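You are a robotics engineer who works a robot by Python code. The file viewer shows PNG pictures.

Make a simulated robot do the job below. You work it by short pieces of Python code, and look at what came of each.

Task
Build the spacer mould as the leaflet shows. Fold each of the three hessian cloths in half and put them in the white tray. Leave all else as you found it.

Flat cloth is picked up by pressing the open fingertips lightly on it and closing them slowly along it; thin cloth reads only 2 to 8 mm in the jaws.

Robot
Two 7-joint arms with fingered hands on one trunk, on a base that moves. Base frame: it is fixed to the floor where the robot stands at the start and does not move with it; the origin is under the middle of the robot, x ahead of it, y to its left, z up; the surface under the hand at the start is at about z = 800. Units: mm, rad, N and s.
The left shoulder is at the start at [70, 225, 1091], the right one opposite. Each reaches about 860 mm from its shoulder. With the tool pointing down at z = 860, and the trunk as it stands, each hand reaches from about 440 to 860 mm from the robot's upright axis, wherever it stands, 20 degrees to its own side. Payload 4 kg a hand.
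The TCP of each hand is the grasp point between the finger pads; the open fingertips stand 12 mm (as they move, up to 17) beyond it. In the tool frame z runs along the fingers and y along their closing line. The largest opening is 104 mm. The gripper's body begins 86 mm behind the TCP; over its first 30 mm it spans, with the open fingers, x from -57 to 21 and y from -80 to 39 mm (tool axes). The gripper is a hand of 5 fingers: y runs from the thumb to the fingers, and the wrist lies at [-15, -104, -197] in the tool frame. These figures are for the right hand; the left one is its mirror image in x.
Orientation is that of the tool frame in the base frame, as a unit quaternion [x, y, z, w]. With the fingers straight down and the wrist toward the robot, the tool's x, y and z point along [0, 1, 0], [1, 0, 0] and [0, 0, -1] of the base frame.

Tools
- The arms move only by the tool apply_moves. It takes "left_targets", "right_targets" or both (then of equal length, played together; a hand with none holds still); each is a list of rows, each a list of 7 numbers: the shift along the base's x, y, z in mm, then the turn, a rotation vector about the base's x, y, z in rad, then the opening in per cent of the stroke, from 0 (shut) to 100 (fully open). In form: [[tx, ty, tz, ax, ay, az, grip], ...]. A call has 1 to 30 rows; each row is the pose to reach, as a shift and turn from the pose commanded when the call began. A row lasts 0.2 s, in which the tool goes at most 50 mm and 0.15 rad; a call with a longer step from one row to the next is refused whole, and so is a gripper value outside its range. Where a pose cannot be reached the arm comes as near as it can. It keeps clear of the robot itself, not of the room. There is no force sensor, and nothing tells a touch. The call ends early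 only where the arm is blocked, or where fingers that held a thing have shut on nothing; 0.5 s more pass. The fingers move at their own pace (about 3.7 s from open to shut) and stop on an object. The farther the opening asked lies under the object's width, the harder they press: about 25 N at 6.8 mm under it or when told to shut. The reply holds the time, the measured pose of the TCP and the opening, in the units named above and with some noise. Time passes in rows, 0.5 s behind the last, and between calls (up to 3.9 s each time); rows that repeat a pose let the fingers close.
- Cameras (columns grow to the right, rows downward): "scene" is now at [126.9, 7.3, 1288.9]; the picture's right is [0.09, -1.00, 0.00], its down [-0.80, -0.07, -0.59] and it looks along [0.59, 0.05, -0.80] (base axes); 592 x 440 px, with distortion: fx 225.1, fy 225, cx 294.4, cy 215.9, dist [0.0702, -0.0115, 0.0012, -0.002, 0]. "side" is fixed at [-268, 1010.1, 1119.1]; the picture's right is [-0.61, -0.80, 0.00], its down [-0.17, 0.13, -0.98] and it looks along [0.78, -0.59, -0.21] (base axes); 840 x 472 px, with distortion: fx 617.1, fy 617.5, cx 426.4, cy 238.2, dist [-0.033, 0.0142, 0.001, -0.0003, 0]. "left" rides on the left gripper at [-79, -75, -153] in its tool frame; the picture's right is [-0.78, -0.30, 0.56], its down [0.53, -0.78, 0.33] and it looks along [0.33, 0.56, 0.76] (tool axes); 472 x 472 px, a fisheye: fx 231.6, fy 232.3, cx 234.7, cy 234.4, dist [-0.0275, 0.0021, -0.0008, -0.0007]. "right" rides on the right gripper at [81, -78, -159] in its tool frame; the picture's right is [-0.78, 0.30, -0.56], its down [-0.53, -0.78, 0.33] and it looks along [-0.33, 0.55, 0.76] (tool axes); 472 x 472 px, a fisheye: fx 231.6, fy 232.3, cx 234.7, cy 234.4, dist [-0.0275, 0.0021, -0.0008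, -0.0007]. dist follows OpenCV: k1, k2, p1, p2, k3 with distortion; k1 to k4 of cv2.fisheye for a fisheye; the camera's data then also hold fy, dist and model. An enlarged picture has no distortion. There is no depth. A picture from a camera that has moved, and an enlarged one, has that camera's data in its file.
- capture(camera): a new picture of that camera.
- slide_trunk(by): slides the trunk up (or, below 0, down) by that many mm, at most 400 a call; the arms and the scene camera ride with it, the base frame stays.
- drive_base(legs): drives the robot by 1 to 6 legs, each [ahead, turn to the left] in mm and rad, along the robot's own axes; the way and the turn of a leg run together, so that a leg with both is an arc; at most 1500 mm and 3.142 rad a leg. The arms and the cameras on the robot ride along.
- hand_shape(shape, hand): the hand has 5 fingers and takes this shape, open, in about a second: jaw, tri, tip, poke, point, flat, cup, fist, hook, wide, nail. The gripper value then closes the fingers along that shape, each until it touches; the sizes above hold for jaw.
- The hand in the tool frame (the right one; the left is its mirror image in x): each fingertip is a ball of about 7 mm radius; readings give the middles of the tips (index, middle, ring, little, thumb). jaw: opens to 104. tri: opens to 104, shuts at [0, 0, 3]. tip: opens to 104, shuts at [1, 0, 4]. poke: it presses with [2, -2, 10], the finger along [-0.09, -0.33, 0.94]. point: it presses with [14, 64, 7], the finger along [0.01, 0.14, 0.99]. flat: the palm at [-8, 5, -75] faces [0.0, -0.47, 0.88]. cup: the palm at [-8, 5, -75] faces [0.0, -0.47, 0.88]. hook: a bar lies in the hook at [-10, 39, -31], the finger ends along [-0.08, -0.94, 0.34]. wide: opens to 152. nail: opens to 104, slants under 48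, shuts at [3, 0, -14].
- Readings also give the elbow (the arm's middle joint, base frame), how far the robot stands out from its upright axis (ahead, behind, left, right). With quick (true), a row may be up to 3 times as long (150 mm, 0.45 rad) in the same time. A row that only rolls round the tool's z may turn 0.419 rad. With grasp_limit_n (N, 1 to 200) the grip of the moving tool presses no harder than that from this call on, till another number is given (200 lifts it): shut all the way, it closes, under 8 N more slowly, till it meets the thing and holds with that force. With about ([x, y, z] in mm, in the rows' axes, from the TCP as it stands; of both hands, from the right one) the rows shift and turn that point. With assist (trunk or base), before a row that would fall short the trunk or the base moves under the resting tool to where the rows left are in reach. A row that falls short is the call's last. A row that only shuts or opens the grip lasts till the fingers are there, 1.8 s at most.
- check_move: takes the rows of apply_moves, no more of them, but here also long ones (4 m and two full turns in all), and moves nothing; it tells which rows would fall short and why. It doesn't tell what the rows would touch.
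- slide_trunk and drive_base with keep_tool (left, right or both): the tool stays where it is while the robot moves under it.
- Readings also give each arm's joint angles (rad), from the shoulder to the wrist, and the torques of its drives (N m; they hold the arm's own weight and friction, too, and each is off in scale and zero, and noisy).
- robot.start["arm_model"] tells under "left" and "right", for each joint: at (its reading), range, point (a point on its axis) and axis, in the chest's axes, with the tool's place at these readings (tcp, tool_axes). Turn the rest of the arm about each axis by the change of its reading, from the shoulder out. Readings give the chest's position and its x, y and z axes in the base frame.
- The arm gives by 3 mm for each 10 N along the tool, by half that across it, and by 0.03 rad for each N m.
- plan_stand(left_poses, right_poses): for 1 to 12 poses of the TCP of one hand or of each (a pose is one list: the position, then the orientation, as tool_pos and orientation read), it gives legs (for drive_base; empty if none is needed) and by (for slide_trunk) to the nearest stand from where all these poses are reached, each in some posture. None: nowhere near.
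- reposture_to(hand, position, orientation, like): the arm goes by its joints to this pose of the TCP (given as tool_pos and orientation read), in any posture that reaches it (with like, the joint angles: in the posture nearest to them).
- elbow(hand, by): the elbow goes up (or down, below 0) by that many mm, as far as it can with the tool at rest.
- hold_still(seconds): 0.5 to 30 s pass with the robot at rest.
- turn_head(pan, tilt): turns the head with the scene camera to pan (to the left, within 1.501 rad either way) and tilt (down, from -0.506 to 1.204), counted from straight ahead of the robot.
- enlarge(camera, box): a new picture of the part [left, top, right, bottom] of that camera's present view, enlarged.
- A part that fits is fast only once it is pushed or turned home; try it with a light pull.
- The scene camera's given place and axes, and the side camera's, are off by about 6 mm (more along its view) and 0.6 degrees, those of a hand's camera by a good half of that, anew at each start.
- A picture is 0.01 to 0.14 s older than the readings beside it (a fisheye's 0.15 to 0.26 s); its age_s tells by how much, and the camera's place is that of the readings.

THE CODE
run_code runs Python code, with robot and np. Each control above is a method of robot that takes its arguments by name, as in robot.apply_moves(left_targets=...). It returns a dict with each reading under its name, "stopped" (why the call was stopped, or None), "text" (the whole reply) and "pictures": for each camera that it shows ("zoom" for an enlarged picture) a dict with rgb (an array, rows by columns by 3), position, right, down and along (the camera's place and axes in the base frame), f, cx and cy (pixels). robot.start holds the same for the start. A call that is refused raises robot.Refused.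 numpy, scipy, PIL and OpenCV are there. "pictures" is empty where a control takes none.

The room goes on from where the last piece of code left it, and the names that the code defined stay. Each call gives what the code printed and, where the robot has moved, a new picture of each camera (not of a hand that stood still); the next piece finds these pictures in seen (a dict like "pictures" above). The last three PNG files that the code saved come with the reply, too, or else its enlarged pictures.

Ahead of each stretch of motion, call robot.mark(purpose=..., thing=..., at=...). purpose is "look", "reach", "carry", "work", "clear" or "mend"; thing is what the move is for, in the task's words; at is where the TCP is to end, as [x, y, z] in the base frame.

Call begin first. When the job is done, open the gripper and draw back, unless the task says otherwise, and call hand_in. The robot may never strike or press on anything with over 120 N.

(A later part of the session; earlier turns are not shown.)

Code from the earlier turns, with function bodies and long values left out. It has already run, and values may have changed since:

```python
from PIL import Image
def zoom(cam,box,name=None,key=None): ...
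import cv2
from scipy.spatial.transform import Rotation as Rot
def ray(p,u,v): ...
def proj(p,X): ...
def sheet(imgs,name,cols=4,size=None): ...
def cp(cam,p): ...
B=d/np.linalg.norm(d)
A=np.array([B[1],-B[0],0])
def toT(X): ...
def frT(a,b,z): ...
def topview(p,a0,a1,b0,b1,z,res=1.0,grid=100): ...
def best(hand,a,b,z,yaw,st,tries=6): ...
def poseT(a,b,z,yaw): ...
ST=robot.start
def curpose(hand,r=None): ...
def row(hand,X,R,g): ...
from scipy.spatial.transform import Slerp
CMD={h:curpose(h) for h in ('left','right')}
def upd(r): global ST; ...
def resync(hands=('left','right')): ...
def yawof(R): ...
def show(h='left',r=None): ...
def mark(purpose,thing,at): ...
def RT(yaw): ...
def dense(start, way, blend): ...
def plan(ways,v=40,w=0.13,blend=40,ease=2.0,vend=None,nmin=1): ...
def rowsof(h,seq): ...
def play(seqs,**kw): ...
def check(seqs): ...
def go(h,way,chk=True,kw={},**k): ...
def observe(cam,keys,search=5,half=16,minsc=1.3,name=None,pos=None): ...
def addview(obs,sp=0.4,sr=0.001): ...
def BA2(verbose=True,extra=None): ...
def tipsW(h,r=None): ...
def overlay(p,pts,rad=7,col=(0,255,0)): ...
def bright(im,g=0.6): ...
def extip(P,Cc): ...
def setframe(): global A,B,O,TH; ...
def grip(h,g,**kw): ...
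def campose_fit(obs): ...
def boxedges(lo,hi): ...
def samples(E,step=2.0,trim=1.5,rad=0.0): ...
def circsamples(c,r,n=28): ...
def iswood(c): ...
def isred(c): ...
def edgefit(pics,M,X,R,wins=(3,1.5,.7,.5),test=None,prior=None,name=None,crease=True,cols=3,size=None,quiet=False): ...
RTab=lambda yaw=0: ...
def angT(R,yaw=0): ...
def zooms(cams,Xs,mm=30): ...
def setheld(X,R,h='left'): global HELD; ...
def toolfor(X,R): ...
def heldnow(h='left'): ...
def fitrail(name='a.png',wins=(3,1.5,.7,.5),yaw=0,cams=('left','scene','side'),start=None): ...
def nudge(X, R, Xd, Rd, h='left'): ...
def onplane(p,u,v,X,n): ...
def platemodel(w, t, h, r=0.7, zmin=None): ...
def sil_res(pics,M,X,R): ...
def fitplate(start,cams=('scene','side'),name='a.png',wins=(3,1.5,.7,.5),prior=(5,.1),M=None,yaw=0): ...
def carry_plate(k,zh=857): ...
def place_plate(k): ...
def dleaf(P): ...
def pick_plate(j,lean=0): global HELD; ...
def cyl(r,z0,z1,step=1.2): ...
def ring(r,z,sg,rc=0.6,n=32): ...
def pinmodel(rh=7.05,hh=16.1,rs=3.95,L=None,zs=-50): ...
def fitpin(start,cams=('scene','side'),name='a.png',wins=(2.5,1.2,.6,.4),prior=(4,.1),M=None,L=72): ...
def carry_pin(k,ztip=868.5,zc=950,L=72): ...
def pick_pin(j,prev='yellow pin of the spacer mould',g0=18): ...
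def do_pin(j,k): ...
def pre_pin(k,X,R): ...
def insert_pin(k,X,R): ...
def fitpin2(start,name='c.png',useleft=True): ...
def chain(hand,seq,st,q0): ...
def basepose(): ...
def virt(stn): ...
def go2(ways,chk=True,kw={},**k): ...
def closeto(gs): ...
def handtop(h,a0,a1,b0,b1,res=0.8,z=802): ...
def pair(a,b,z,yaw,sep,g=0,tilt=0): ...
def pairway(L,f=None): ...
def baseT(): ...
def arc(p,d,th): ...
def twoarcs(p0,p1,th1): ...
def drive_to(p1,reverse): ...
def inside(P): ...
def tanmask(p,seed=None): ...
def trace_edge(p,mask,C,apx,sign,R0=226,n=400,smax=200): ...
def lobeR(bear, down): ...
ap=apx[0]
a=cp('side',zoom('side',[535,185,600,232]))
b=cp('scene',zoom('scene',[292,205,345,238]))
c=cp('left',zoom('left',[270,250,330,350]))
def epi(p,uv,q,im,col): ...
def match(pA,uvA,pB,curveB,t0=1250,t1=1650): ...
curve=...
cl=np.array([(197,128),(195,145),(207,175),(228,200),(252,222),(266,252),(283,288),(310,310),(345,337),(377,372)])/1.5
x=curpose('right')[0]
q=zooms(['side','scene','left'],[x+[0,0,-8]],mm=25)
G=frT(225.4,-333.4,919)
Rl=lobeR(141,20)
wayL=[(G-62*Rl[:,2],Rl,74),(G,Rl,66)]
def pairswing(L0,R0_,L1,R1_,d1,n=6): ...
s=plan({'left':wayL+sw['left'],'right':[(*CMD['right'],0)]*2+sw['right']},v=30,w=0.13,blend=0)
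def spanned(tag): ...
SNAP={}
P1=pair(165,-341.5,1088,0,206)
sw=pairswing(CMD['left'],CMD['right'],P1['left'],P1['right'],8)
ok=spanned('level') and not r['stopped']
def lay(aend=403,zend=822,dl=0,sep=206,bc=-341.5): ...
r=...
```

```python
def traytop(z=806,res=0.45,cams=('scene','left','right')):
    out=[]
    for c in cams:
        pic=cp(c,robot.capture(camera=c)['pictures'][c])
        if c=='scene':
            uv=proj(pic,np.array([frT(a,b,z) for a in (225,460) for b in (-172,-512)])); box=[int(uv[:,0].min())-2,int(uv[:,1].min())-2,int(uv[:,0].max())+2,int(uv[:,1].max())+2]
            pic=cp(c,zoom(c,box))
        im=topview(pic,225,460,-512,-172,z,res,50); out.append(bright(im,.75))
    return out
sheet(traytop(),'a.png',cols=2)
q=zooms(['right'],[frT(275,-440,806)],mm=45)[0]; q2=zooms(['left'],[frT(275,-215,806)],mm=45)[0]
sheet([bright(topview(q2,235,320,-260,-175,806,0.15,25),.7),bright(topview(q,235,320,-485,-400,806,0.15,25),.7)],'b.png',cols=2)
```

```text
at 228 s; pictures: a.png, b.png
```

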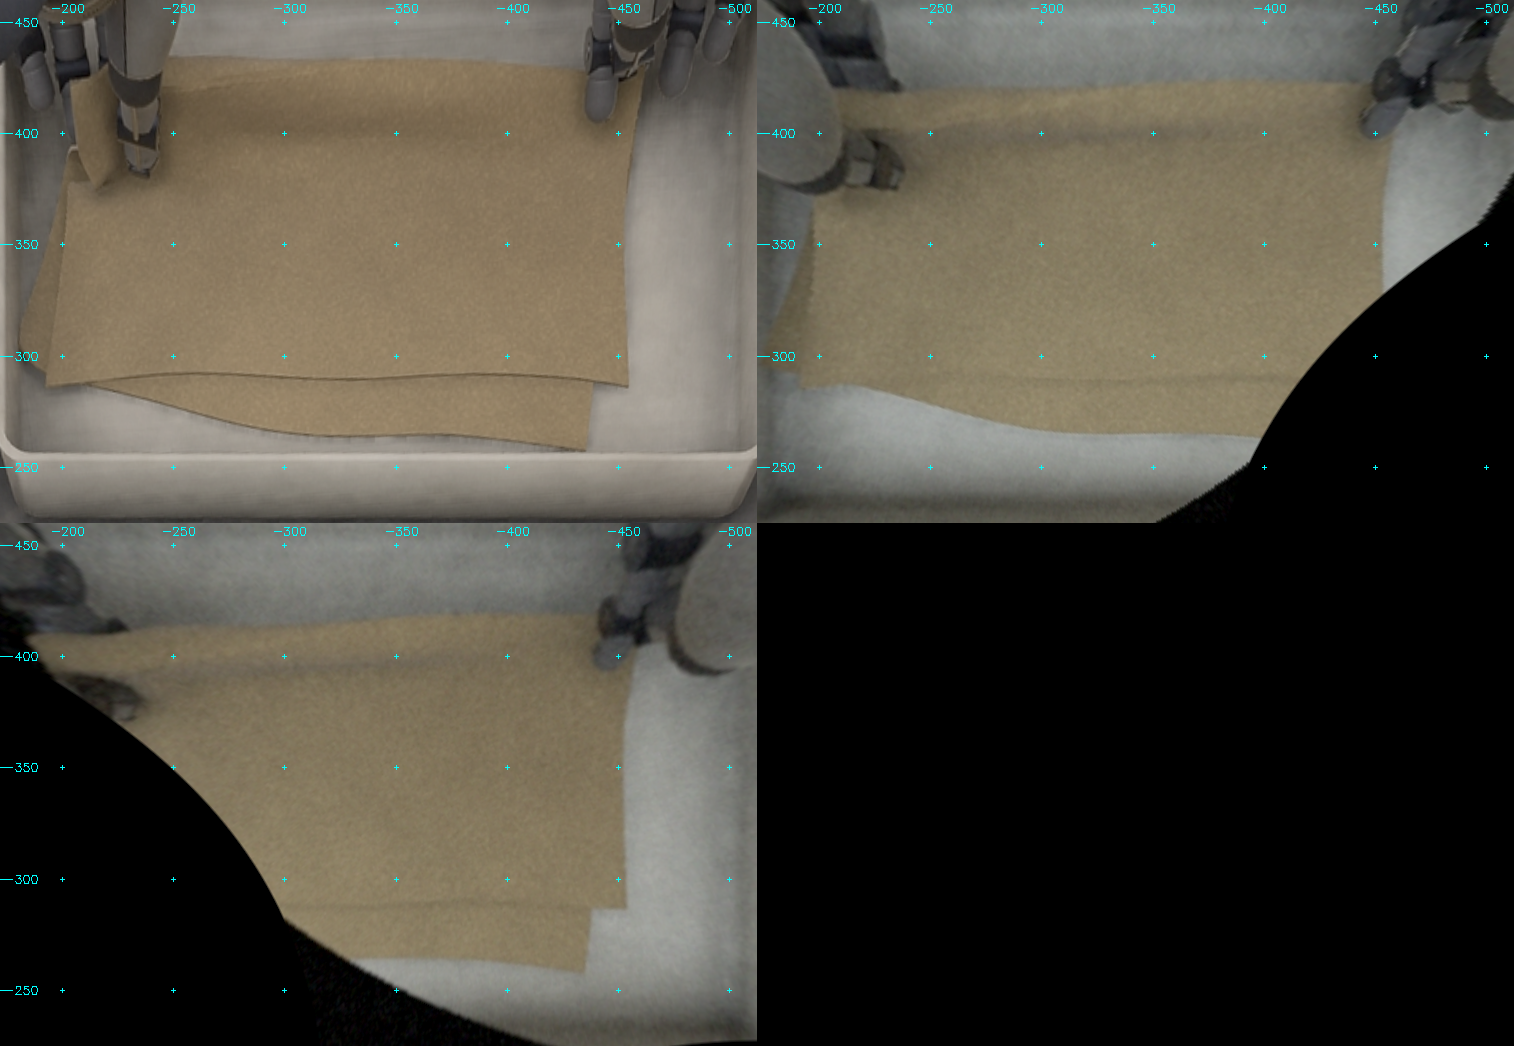

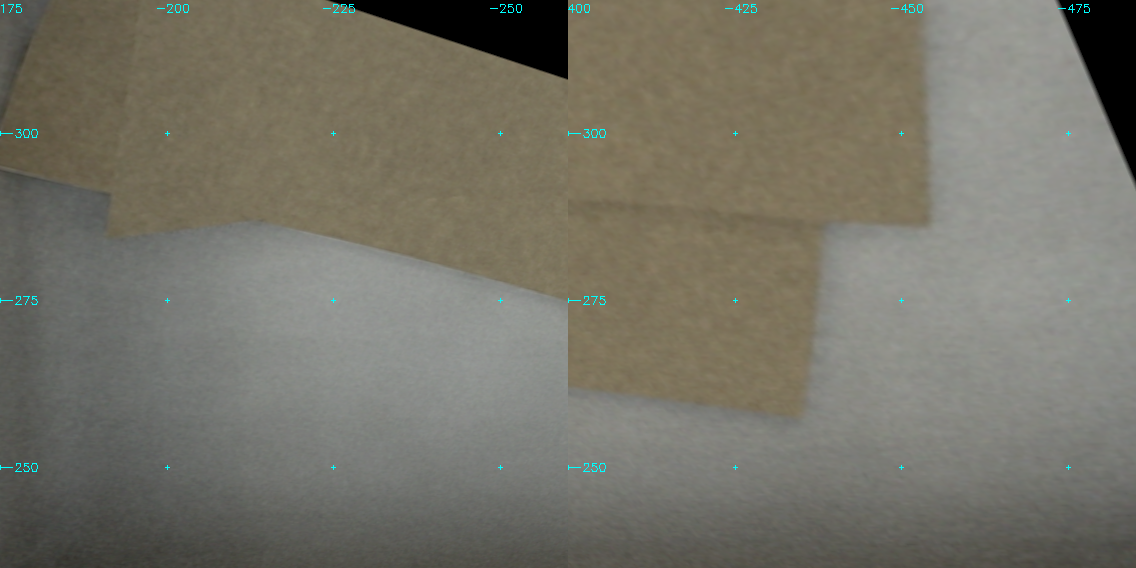

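```python
xl,Rl0=CMD['left']; xr,Rr0=CMD['right']
mark('carry','tan hessian cloth',frT(390,-256,822))
r=go2({'left':[(frT(388,-248,832),Rl0,0),(frT(391,-257,822),Rl0,0)],'right':[(frT(405,-449,840),Rr0,0),(frT(407,-460,837),Rr0,0)]},v=6,blend=5,ease=1.5)
mark('clear','tan hessian cloth',frT(370,-250,890))
r=play({h:[(CMD[h][0],CMD[h][1],32)] for h in ('left','right')}); print(r['left_fingertips'],r['right_fingertips'])
r=go2({'left':[(frT(391,-257,872),Rl0,36),(frT(350,-235,915),Rl0,45)],'right':[(frT(405,-460,872),Rr0,36),(frT(350,-450,890),Rr0,45)]},v=20,blend=18,ease=2)
```

```text
6 rows: every row is in reach
left t 229.3 stop None T [ 390.99 -257.08  823.  ] yaw -0.03 err [-0.01 -0.08  1.  ] [ 0.14  0.18 -0.03] w 0.0 q [ 1.06  0.09 -1.15  0.75  0.52 -0.93  0.79] elb [414.0, 107.0, 1075.0] chest [123.3, -213.3, 1229.3]
right t 229.3 stop None T [ 406.32 -459.72  837.  ] yaw -0.13 err [-0.68  0.28  0.  ] [ 0.02 -0.16 -0.13] w 0.0 q [ 1.4   0.2  -2.03  0.74  1.3  -0.6   0.86] elb [570.0, -379.0, 1165.0] chest [123.3, -213.3, 1229.3]
[[-6.4, 24.0, 4.3], [10.8, 23.6, 4.6], [27.3, 23.5, -0.1], [43.8, 26.2, -13.7], [0.1, -24.8, 2.8]] [[5.8, 24.3, 3.8], [-11.5, 23.6, 4.3], [-28.4, 23.5, 0.0], [-42.9, 25.9, -12.1], [-0.5, -24.7, 3.0]]
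8 rows: every row is in reach
left t 232.6 stop None T [ 349.59 -234.93  914.8 ] yaw 0.04 err [-0.41  0.07 -0.2 ] [0.14 0.18 0.04] w 45.6 q [ 1.09  0.33 -1.12  1.26  0.56 -1.25  0.89] elb [389.0, 179.0, 1089.0] chest [123.7, -213.4, 1229.1]
right t 232.6 stop None T [ 350.13 -449.99  889.5 ] yaw -0.13 err [ 0.13  0.01 -0.5 ] [ 0.02 -0.16 -0.13] w 46.2 q [ 1.59  0.38 -2.1   1.24  1.07 -0.73  1.24] elb [577.0, -436.0, 1227.0] chest [123.7, -213.4, 1229.1]
at 233 s; pictures: scene, right, left, side
```

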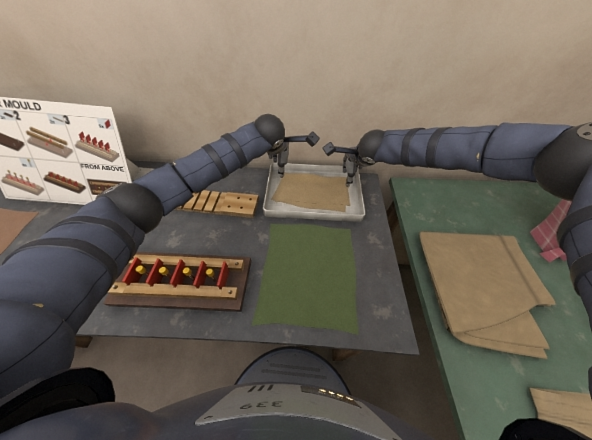

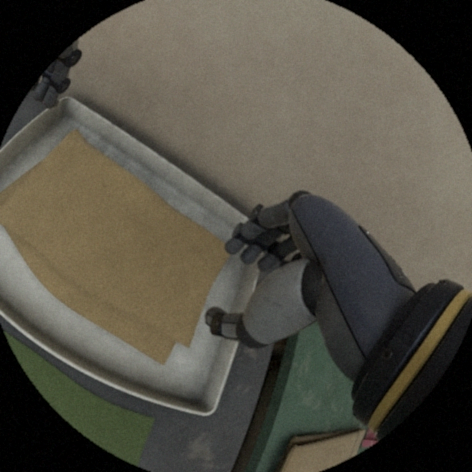

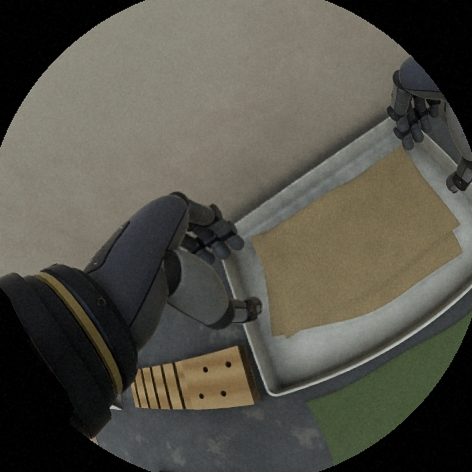

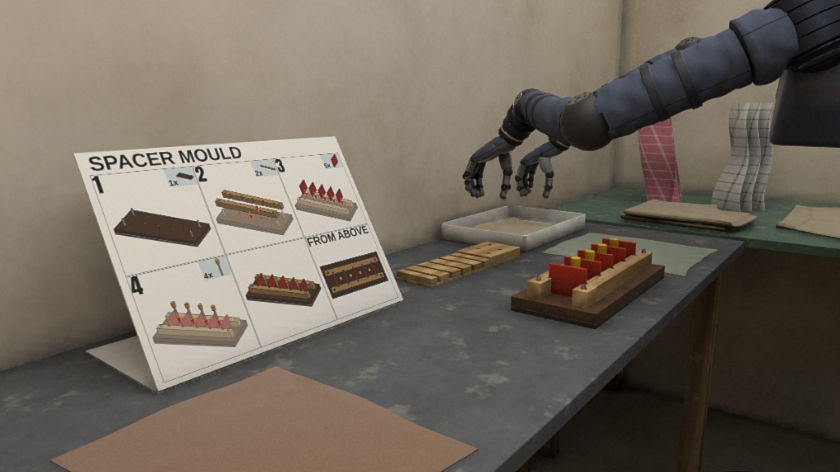

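```python
sheet(traytop(),'a.png',cols=2); p=zoom('side',[435,195,595,255]); Image.fromarray(bright(p['rgb'],.7)).save('b.png')
```

```text
at 233 s; pictures: a.png, b.png
```

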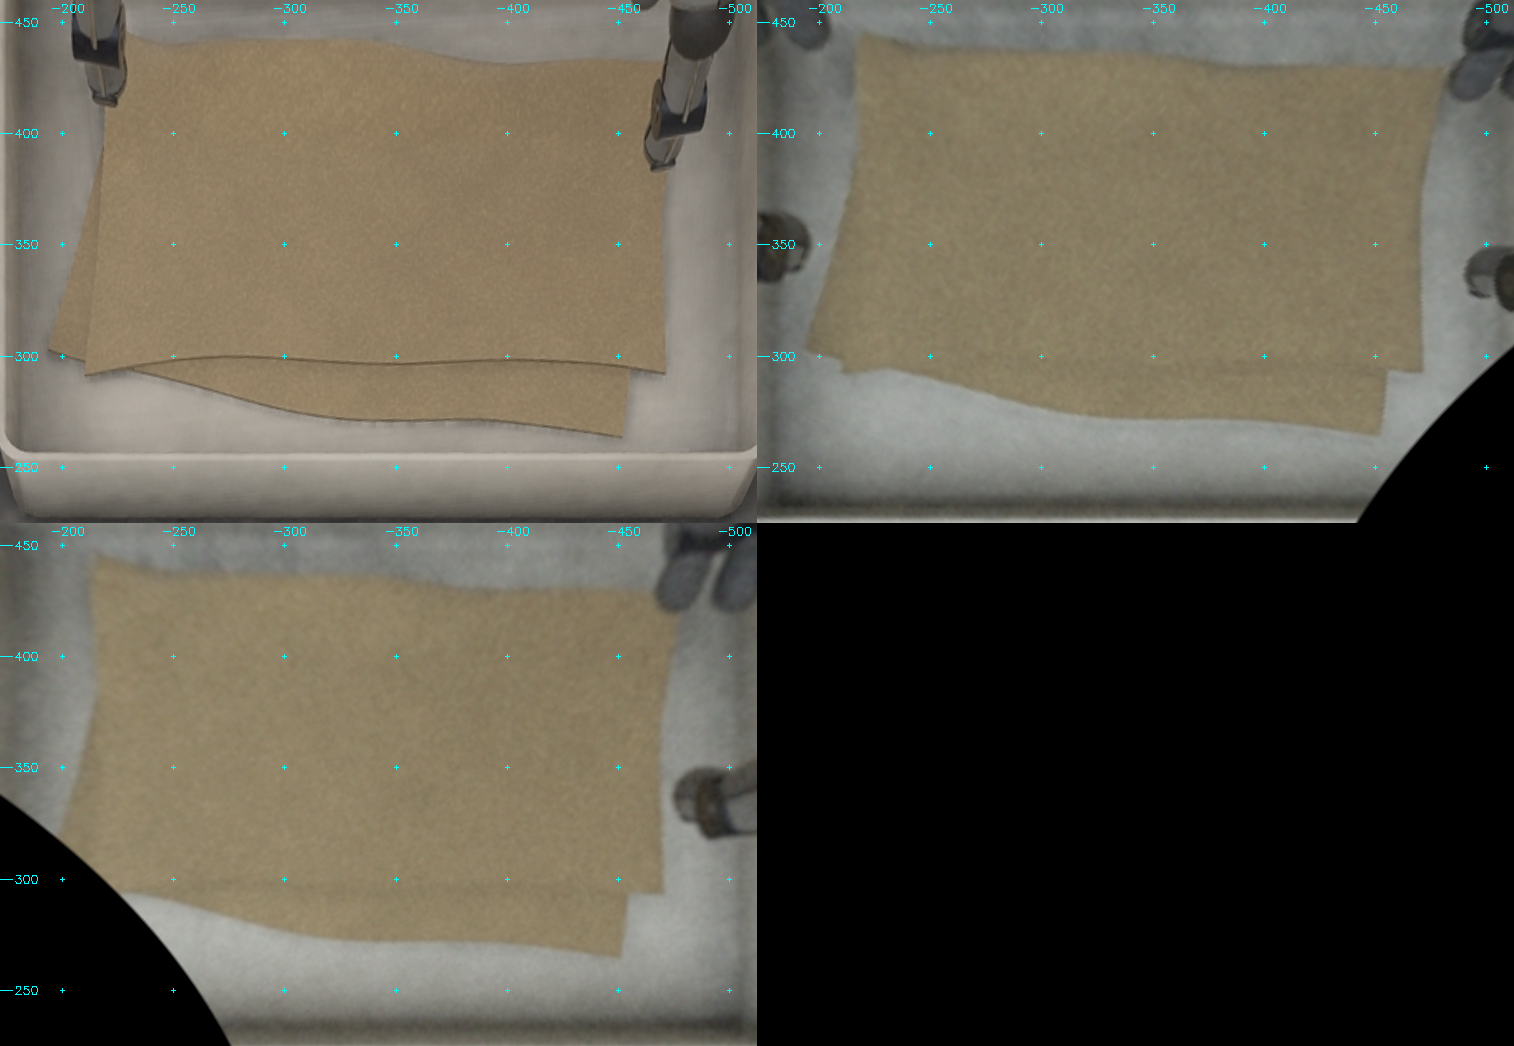

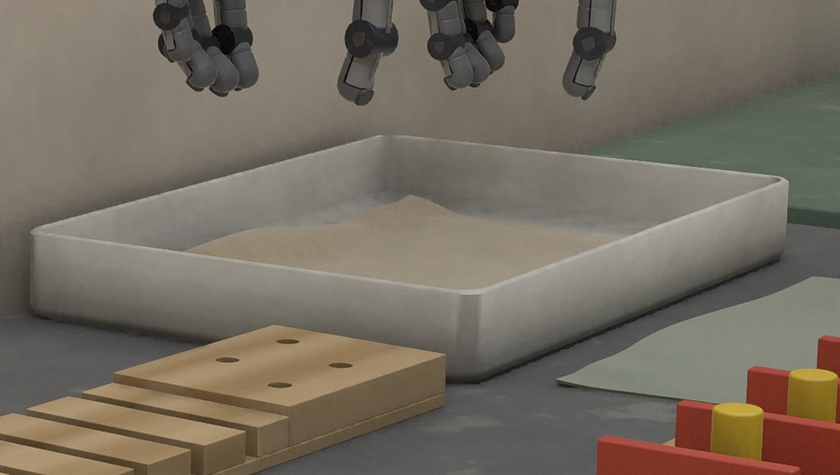

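```python
import inspect
ims=traytop(z=806,res=0.5)
sheet(ims,'tray_now.png',cols=2)
ps=cp('scene',robot.capture(camera='scene')['pictures']['scene'])
sd=robot.capture(camera='side')['pictures']['side']
sheet([ps,sd],'both_now.png',cols=1)
uv=proj(ps,np.array([frT(a,b,801) for a in (-130,230) for b in (-170,-490)])); print(uv)
box=[max(0,int(uv[:,0].min())),max(0,int(uv[:,1].min())),min(592,int(uv[:,0].max())),min(440,int(uv[:,1].max()))]
pz=cp('scene',zoom('scene',box))
Image.fromarray(bright(topview(pz,-130,230,-490,-170,801.5,0.5,50),.75)).save('green_now.png')
show('left');show('right')
```

```text
[[237.85 339.49]
 [374.32 349.84]
 [261.26 216.46]
 [357.22 221.88]]
left t 232.6 stop None T [ 349.59 -234.93  914.8 ] yaw 0.04 err [-0.41  0.07 -0.2 ] [0.14 0.18 0.04] w 45.6 q [ 1.09  0.33 -1.12  1.26  0.56 -1.25  0.89] elb [389.0, 179.0, 1089.0] chest [123.7, -213.4, 1229.1]
right t 232.6 stop None T [ 350.13 -449.99  889.5 ] yaw -0.13 err [ 0.13  0.01 -0.5 ] [ 0.02 -0.16 -0.13] w 46.2 q [ 1.59  0.38 -2.1   1.24  1.07 -0.73  1.24] elb [577.0, -436.0, 1227.0] chest [123.7, -213.4, 1229.1]
at 233 s; pictures: tray_now.png, both_now.png, green_now.png
```

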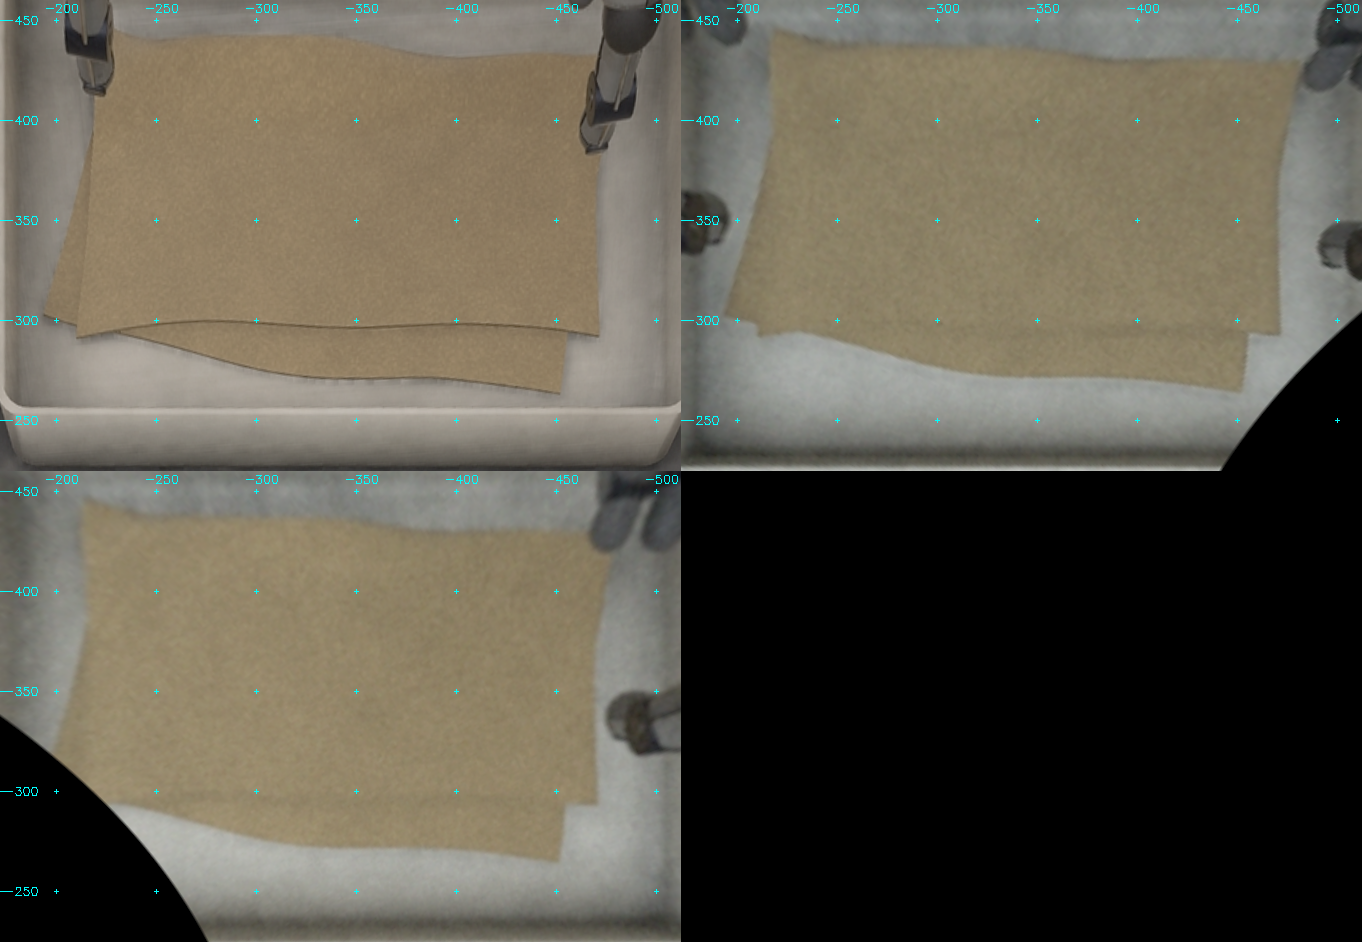

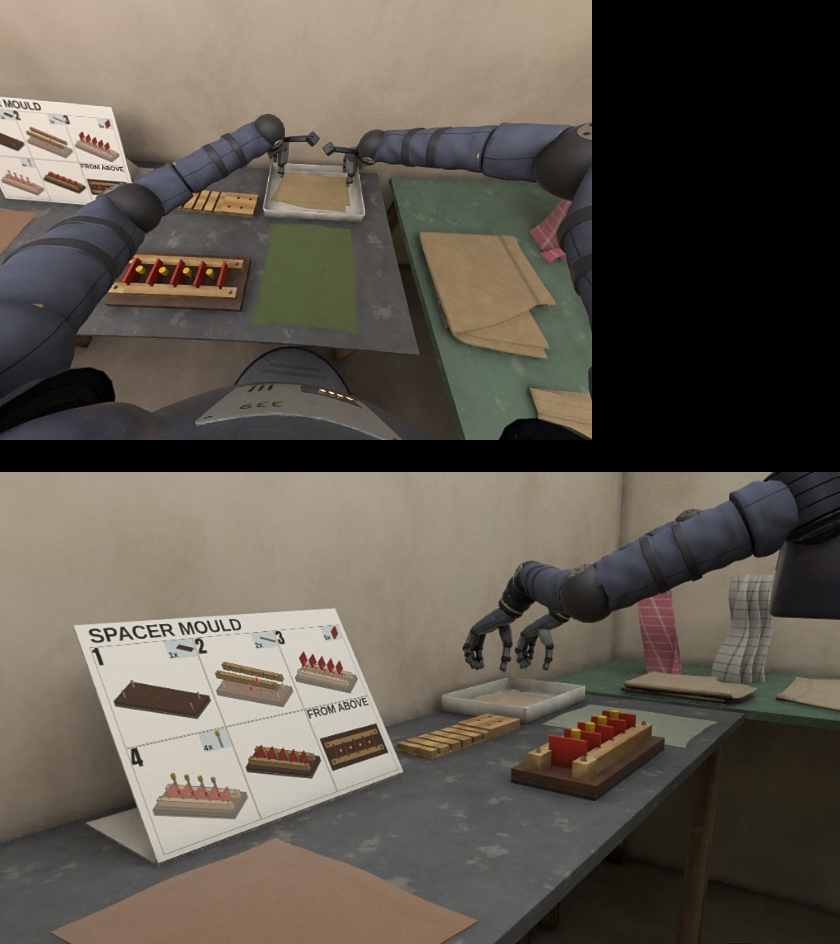

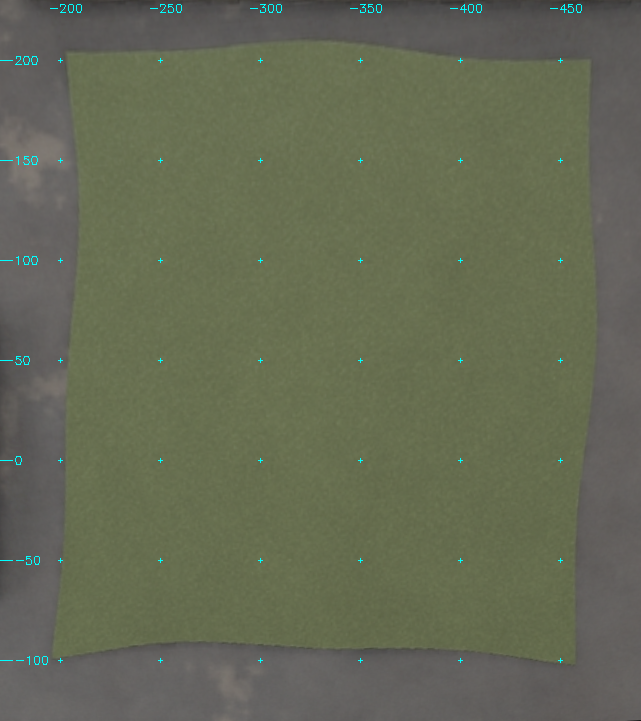

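```python
print(ST['right_fingertips'], ST['left_fingertips'])
ft=np.array(ST['right_fingertips'],float)
def Rtilt(yaw,tilt):
    return Rot.from_rotvec(-np.radians(tilt)*RTab(yaw)[:,1]).as_matrix()@RT(yaw)
def thumbpose(a,b,zb,yaw=22,tilt=10):
    R=Rtilt(yaw,tilt); return frT(a,b,zb+7)-R@ft[4],R
for ab in [(304,-463),(277,-450)]:
    X,R=thumbpose(*ab,803); print(toT(X),[toT(X+R@f).round(1) for f in ft])
X0,R0=thumbpose(304,-463,803); X1,R1=thumbpose(277,-450,803,yaw=16)
way=[(X0+[0,0,25],R0,45),(X0,R0,45),(X1,R1,45)]
s=plan({'right':way},v=[25,12,8],blend=10); check(s)
```

```text
[[6.0, 30.2, 4.4], [-11.0, 29.6, 3.5], [-28.4, 30.5, 0.2], [-43.1, 31.9, -11.7], [0.3, -31.7, 3.3]] [[-6.5, 30.0, 4.5], [11.5, 30.4, 4.1], [26.6, 30.7, -0.6], [42.1, 31.9, -13.2], [0.2, -31.2, 3.1]]
[ 332.53 -451.8   818.75] [array([ 358.6, -434.8,  819.7]), array([ 364.2, -450.8,  820.4]), array([ 371. , -466.9,  823.9]), array([ 375.9, -480.8,  835.8]), array([ 304., -463.,  810.])]
[ 305.53 -438.8   818.75] [array([ 331.6, -421.8,  819.7]), array([ 337.2, -437.8,  820.4]), array([ 344. , -453.9,  823.9]), array([ 348.9, -467.8,  835.8]), array([ 277., -450.,  810.])]
11 rows: every row is in reach
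at 233 s; pictures: scene, side
```

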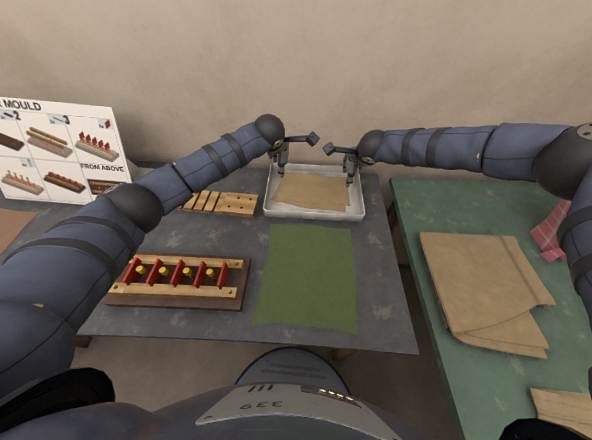

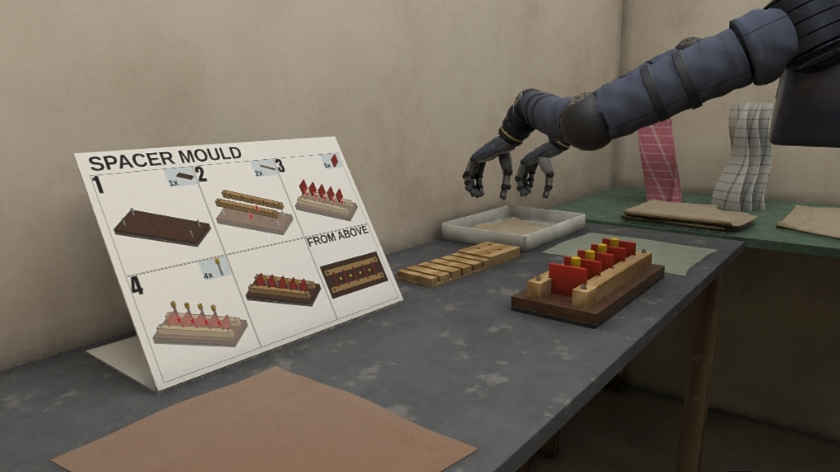

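```python
mark('work','tan hessian cloth: slide the top half true',X1)
r=go('right',way,chk=False,v=[25,10,7],blend=4)
print([toT(p).round(1) for p in tipsW('right')])
sheet(traytop(z=806,res=0.5),'tray_now.png',cols=2)
```

```text
right t 235.4 stop None T [ 307.47 -441.31  823.  ] yaw 16.28 err [0.93 0.53 4.25] [-0.04 -0.23  0.25] w 46.4 q [ 1.34  0.54 -1.96  1.42  0.45 -0.56  1.37] elb [560.0, -492.0, 1156.0] chest [122.8, -213.4, 1230.1]
[array([ 335.1, -427. ,  824. ]), array([ 339.1, -443.5,  824.8]), array([ 344.3, -460.2,  828.3]), array([ 347.7, -474.4,  840.3]), array([ 278.2, -448.5,  814.6])]
at 235 s; pictures: scene, right, side, tray_now.png
```

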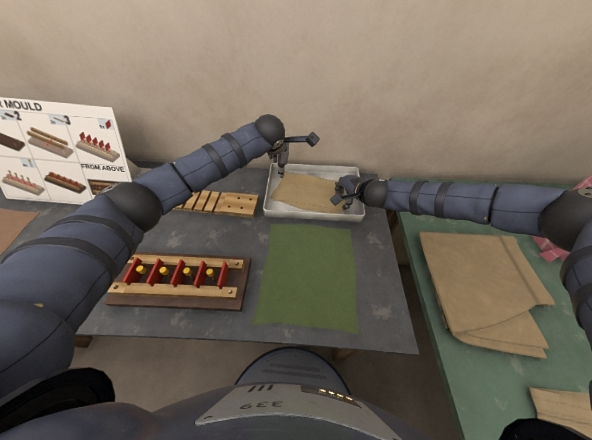

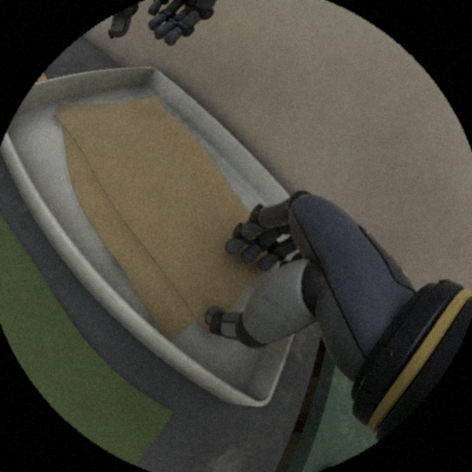

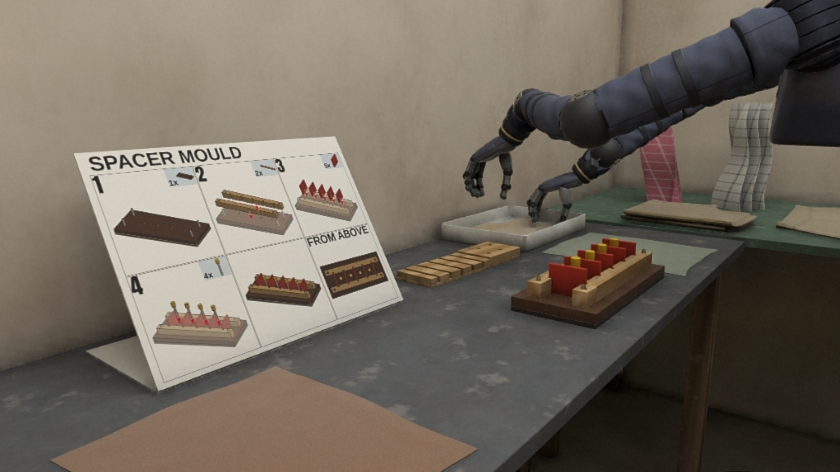

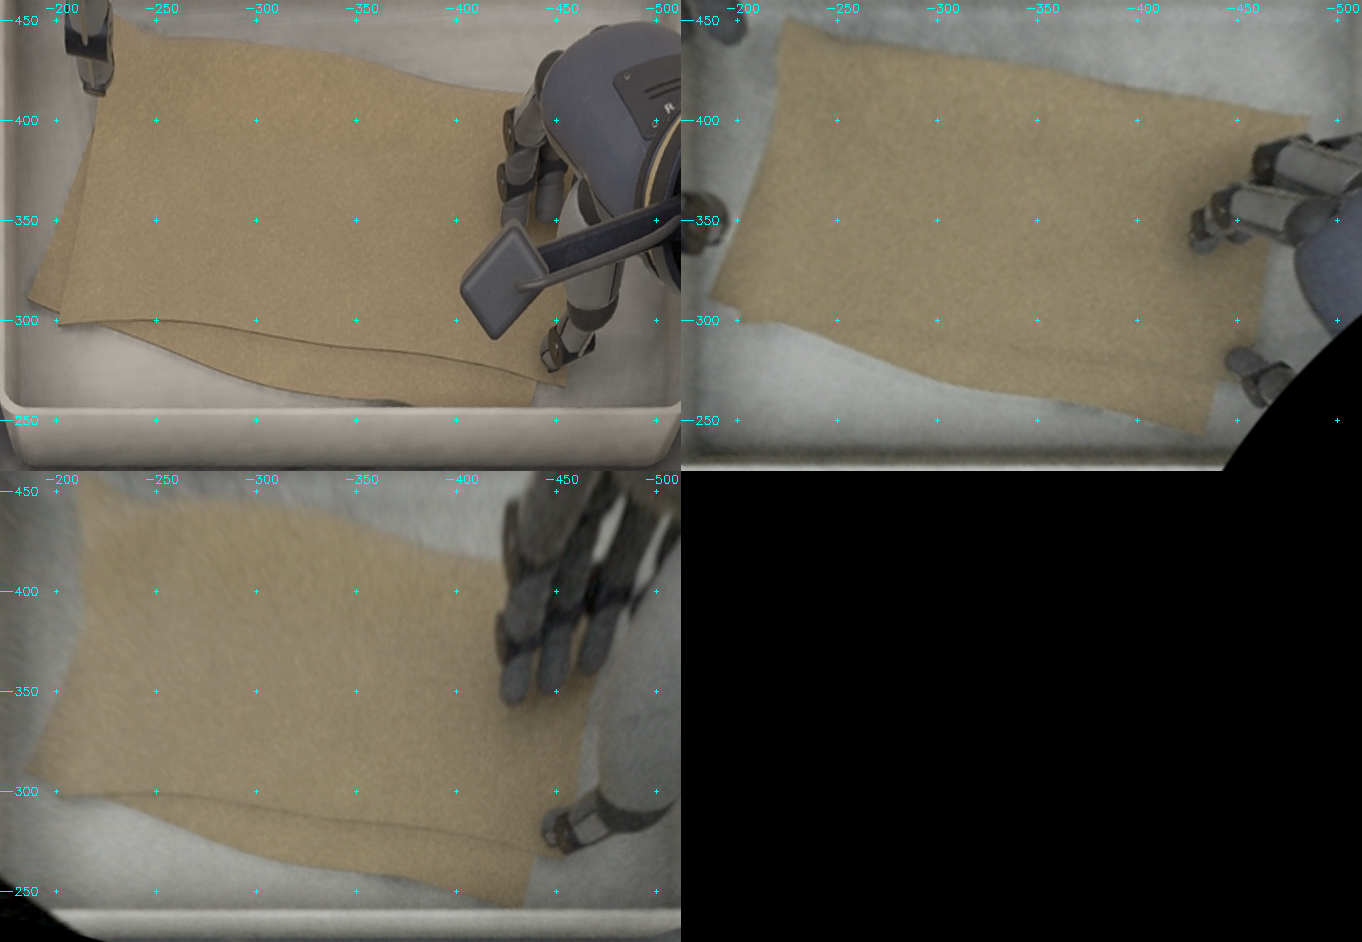

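```python
def handzoom(cam,a0,a1,b0,b1,z,res=0.25,grid=25):
    pic=cp(cam,robot.capture(camera=cam)['pictures'][cam])
    uv=proj(pic,np.array([frT(a,b,z) for a in (a0,(a0+a1)/2,a1) for b in (b0,(b0+b1)/2,b1)]))
    H,W=np.asarray(pic['rgb']).shape[:2]
    box=[max(0,int(uv[:,0].min())-2),max(0,int(uv[:,1].min())-2),min(W,int(uv[:,0].max())+2),min(H,int(uv[:,1].max())+2)]
    return bright(topview(cp(cam,zoom(cam,box)),a0,a1,b0,b1,z,res,grid),.75)
ims=[handzoom(c,225,350,-510,-370,807,0.22) for c in ('scene','left','right')]
ims.append(handzoom('left',340,465,-510,-370,807,0.22))
sheet(ims,'corner.png',cols=2)
z=zoom('side',[440,180,600,260],'side_tray.png')
```

```text
at 235 s; pictures: corner.png, side_tray.png
```

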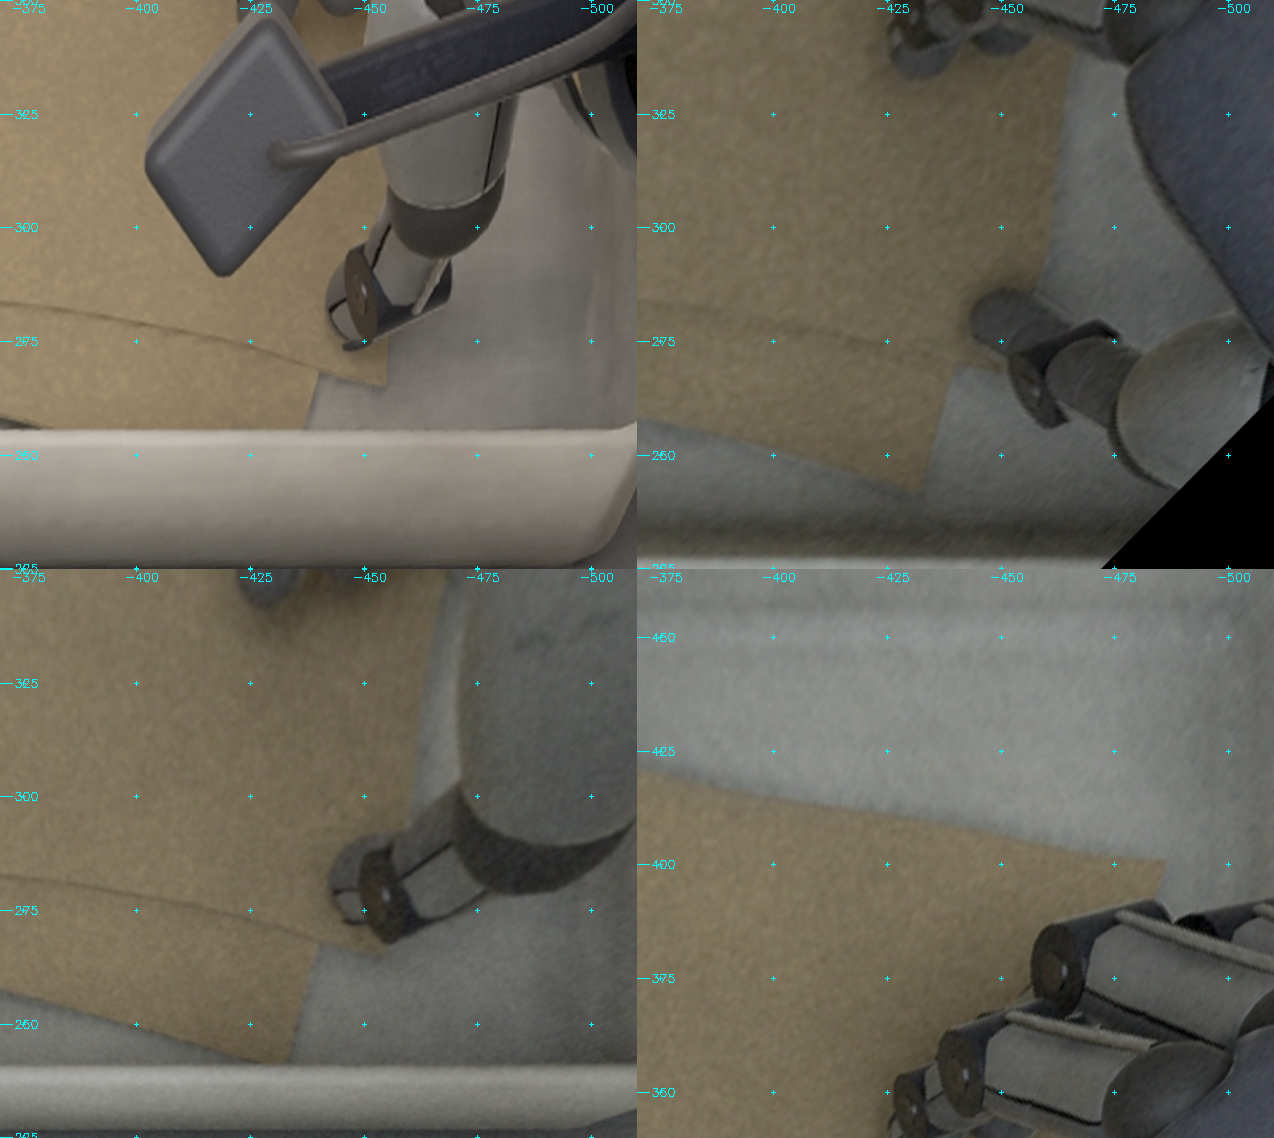

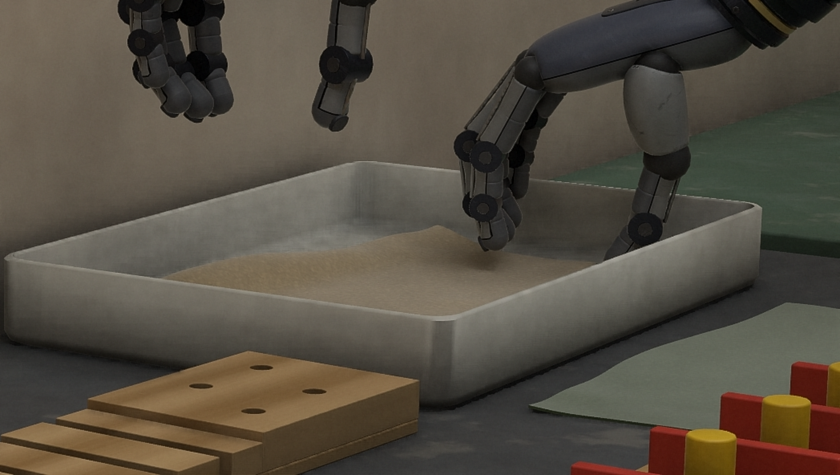

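```python
Xc,Rc=CMD['right']
X2=Xc+A*25-B*10+[0,0,2.2]
mark('mend','tan hessian cloth: push the corner back',X2)
r=go('right',[(Xc+A*2-B*0.8+[0,0,2.2],Rc,45),(X2,Rc,45)],chk=False,v=6,blend=1)
print([toT(p).round(1) for p in tipsW('right')])
sheet(traytop(z=807,res=0.5),'tray_now.png',cols=2)
z=zoom('side',[440,180,600,260],'side_tray.png')
```

```text
right t 237.3 stop None T [ 331.26 -451.24  823.1 ] yaw 16.17 err [-0.29  0.6   2.15] [ 0.02 -0.12  0.16] w 46.2 q [ 1.36  0.51 -1.98  1.31  0.54 -0.48  1.31] elb [563.0, -481.0, 1159.0] chest [122.9, -213.5, 1230.0]
[array([ 358.9, -437. ,  824.1]), array([ 362.9, -453.5,  824.9]), array([ 368. , -470.1,  828.3]), array([ 371.4, -484.5,  840.3]), array([ 302.7, -460.4,  815.1])]
at 237 s; pictures: scene, right, side, tray_now.png, side_tray.png
```

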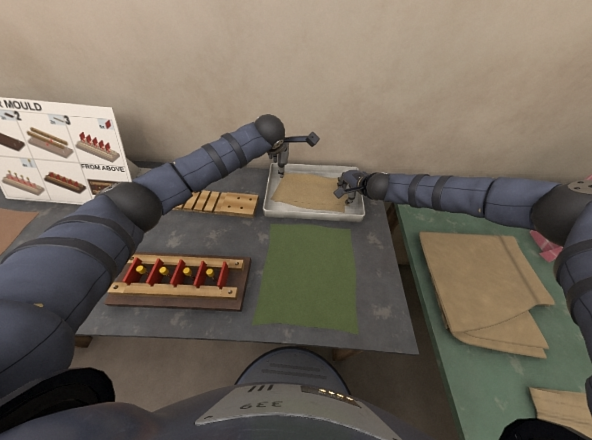

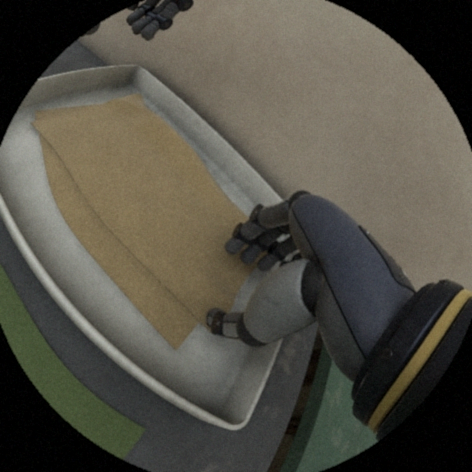

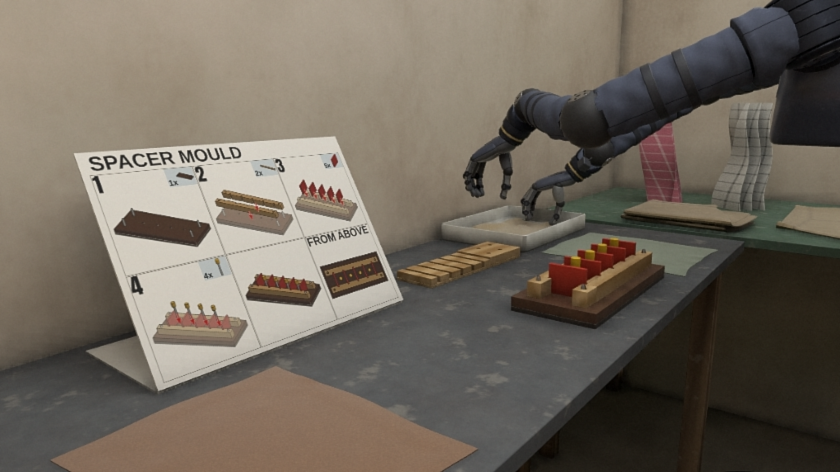

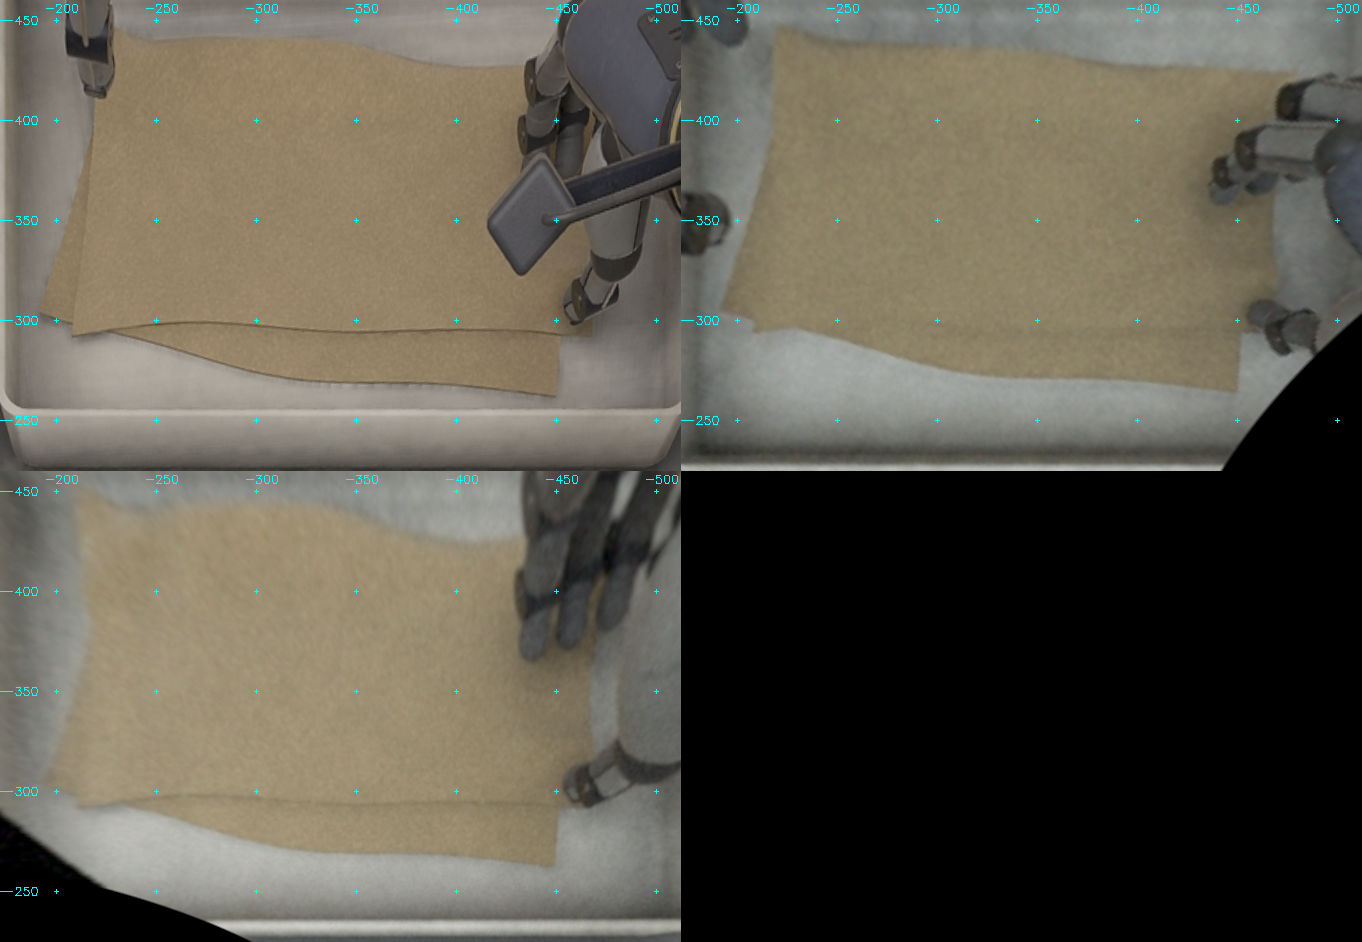

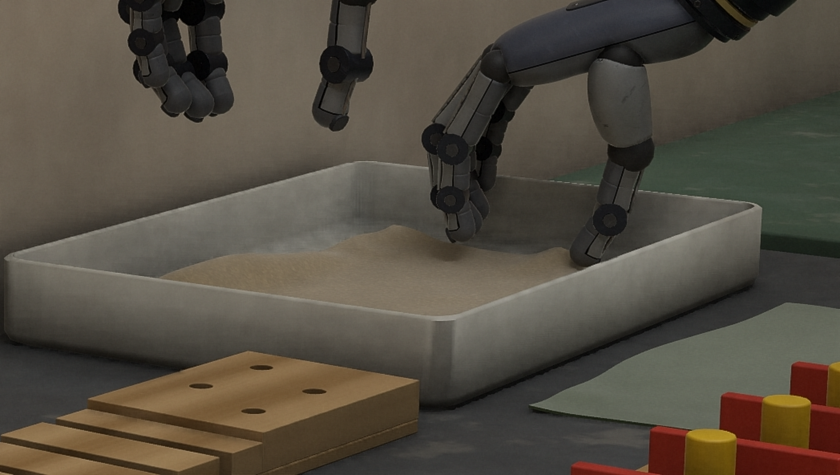

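```python
ims=[handzoom(c,240,350,-500,-400,807.5,0.18,10) for c in ('left','right')]
sheet(ims,'corner.png',cols=2)
def ltips(w):
    y=7.3+w/2*1.02
    return np.array([[-6.5,y-0.3,4.4],[11.3,y-0.2,4.1],[26.8,y+0.3,-0.4],[42.1,y+1.6,-12.5],[0.2,-y-0.5,3.1]])
def twotip(H,ang,w,roll,tips=ltips):
    t=tips(w); ut=t[0]-t[4]; ut/=np.linalg.norm(ut); vt=np.array([0,0,1.])-ut*ut[2]; vt/=np.linalg.norm(vt)
    uw=A*np.cos(np.radians(ang))+B*np.sin(np.radians(ang)); vw=Rot.from_rotvec(np.radians(roll)*uw).apply([0,0,-1.])
    R=np.c_[uw,vw,np.cross(uw,vw)]@np.c_[ut,vt,np.cross(ut,vt)].T
    return H-R@t[4],R
Hh=frT(266.5,-445.5,812.6); ang=-29.6
for w in (23,12,1):
    X,R=twotip(Hh,ang,w,17); print(w,toT(X),'yaw',yawof(R),[toT(X+R@f).round(1) for f in ltips(w)], 'wrist',toT(X+R@[15,-104,-197]),'cam',toT(X+R@[-79,-75,-153]))
XE,RE=twotip(Hh,ang,23,17)
XL,RL=CMD['left']; XR,RR=CMD['right']
def slerpR(R0,R1,t): return Slerp([0,1],Rot.from_matrix([R0,R1]))(t).as_matrix()
waysE={'left':[(XL,RL,42),(XL+(XE+[0,0,70]-XL)*0.22,slerpR(RL,RE,.22),34),(XE+[0,0,70],slerpR(RL,RE,.9),23),(XE+[0,0,10],RE,22)],
 'right':[(XR+[0,0,65]-A*15,RR,50),(frT(160,-445,895),RT(4),65),(frT(60,-440,870),RT(0),82),(frT(50,-439,850),RT(0),86)]}
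s=plan(waysE,v=[30,40,40,22],blend=30); check(s)
```

```text
23 [ 284.11 -453.28  817.11] yaw -20.63410818223674 [array([ 300.3, -464.7,  812.6]), array([ 306. , -448.7,  817.9]), array([ 310.5, -435.9,  826.6]), array([ 314.5, -425.4,  842.6]), array([ 266.5, -445.5,  812.6])] wrist [ 157.69 -449.96 1001.11] cam [ 162.65 -534.83  934.88]
12 [ 279.1  -450.44  817.09] yaw -16.997715994811706 [array([ 290.7, -459.3,  812.6]), array([ 295.3, -442.8,  817.8]), array([ 298.8, -429.6,  826.3]), array([ 301.6, -418.6,  842.2]), array([ 266.5, -445.5,  812.6])] wrist [ 147.65 -451.8   997.56] cam [ 159.72 -537.35  933.15]
1 [ 273.91 -447.58  817.01] yaw -8.591034881027191 [array([ 281.5, -454. ,  812.6]), array([ 283.3, -436.9,  817.2]), array([ 284.4, -423. ,  825.3]), array([ 284.7, -411. ,  840.8]), array([ 266.5, -445.5,  812.6])] wrist [ 132.99 -460.42  989.71] cam [ 160.91 -545.9   930.32]
15 rows: every row is in reach
at 237 s; pictures: scene, side, corner.png
```

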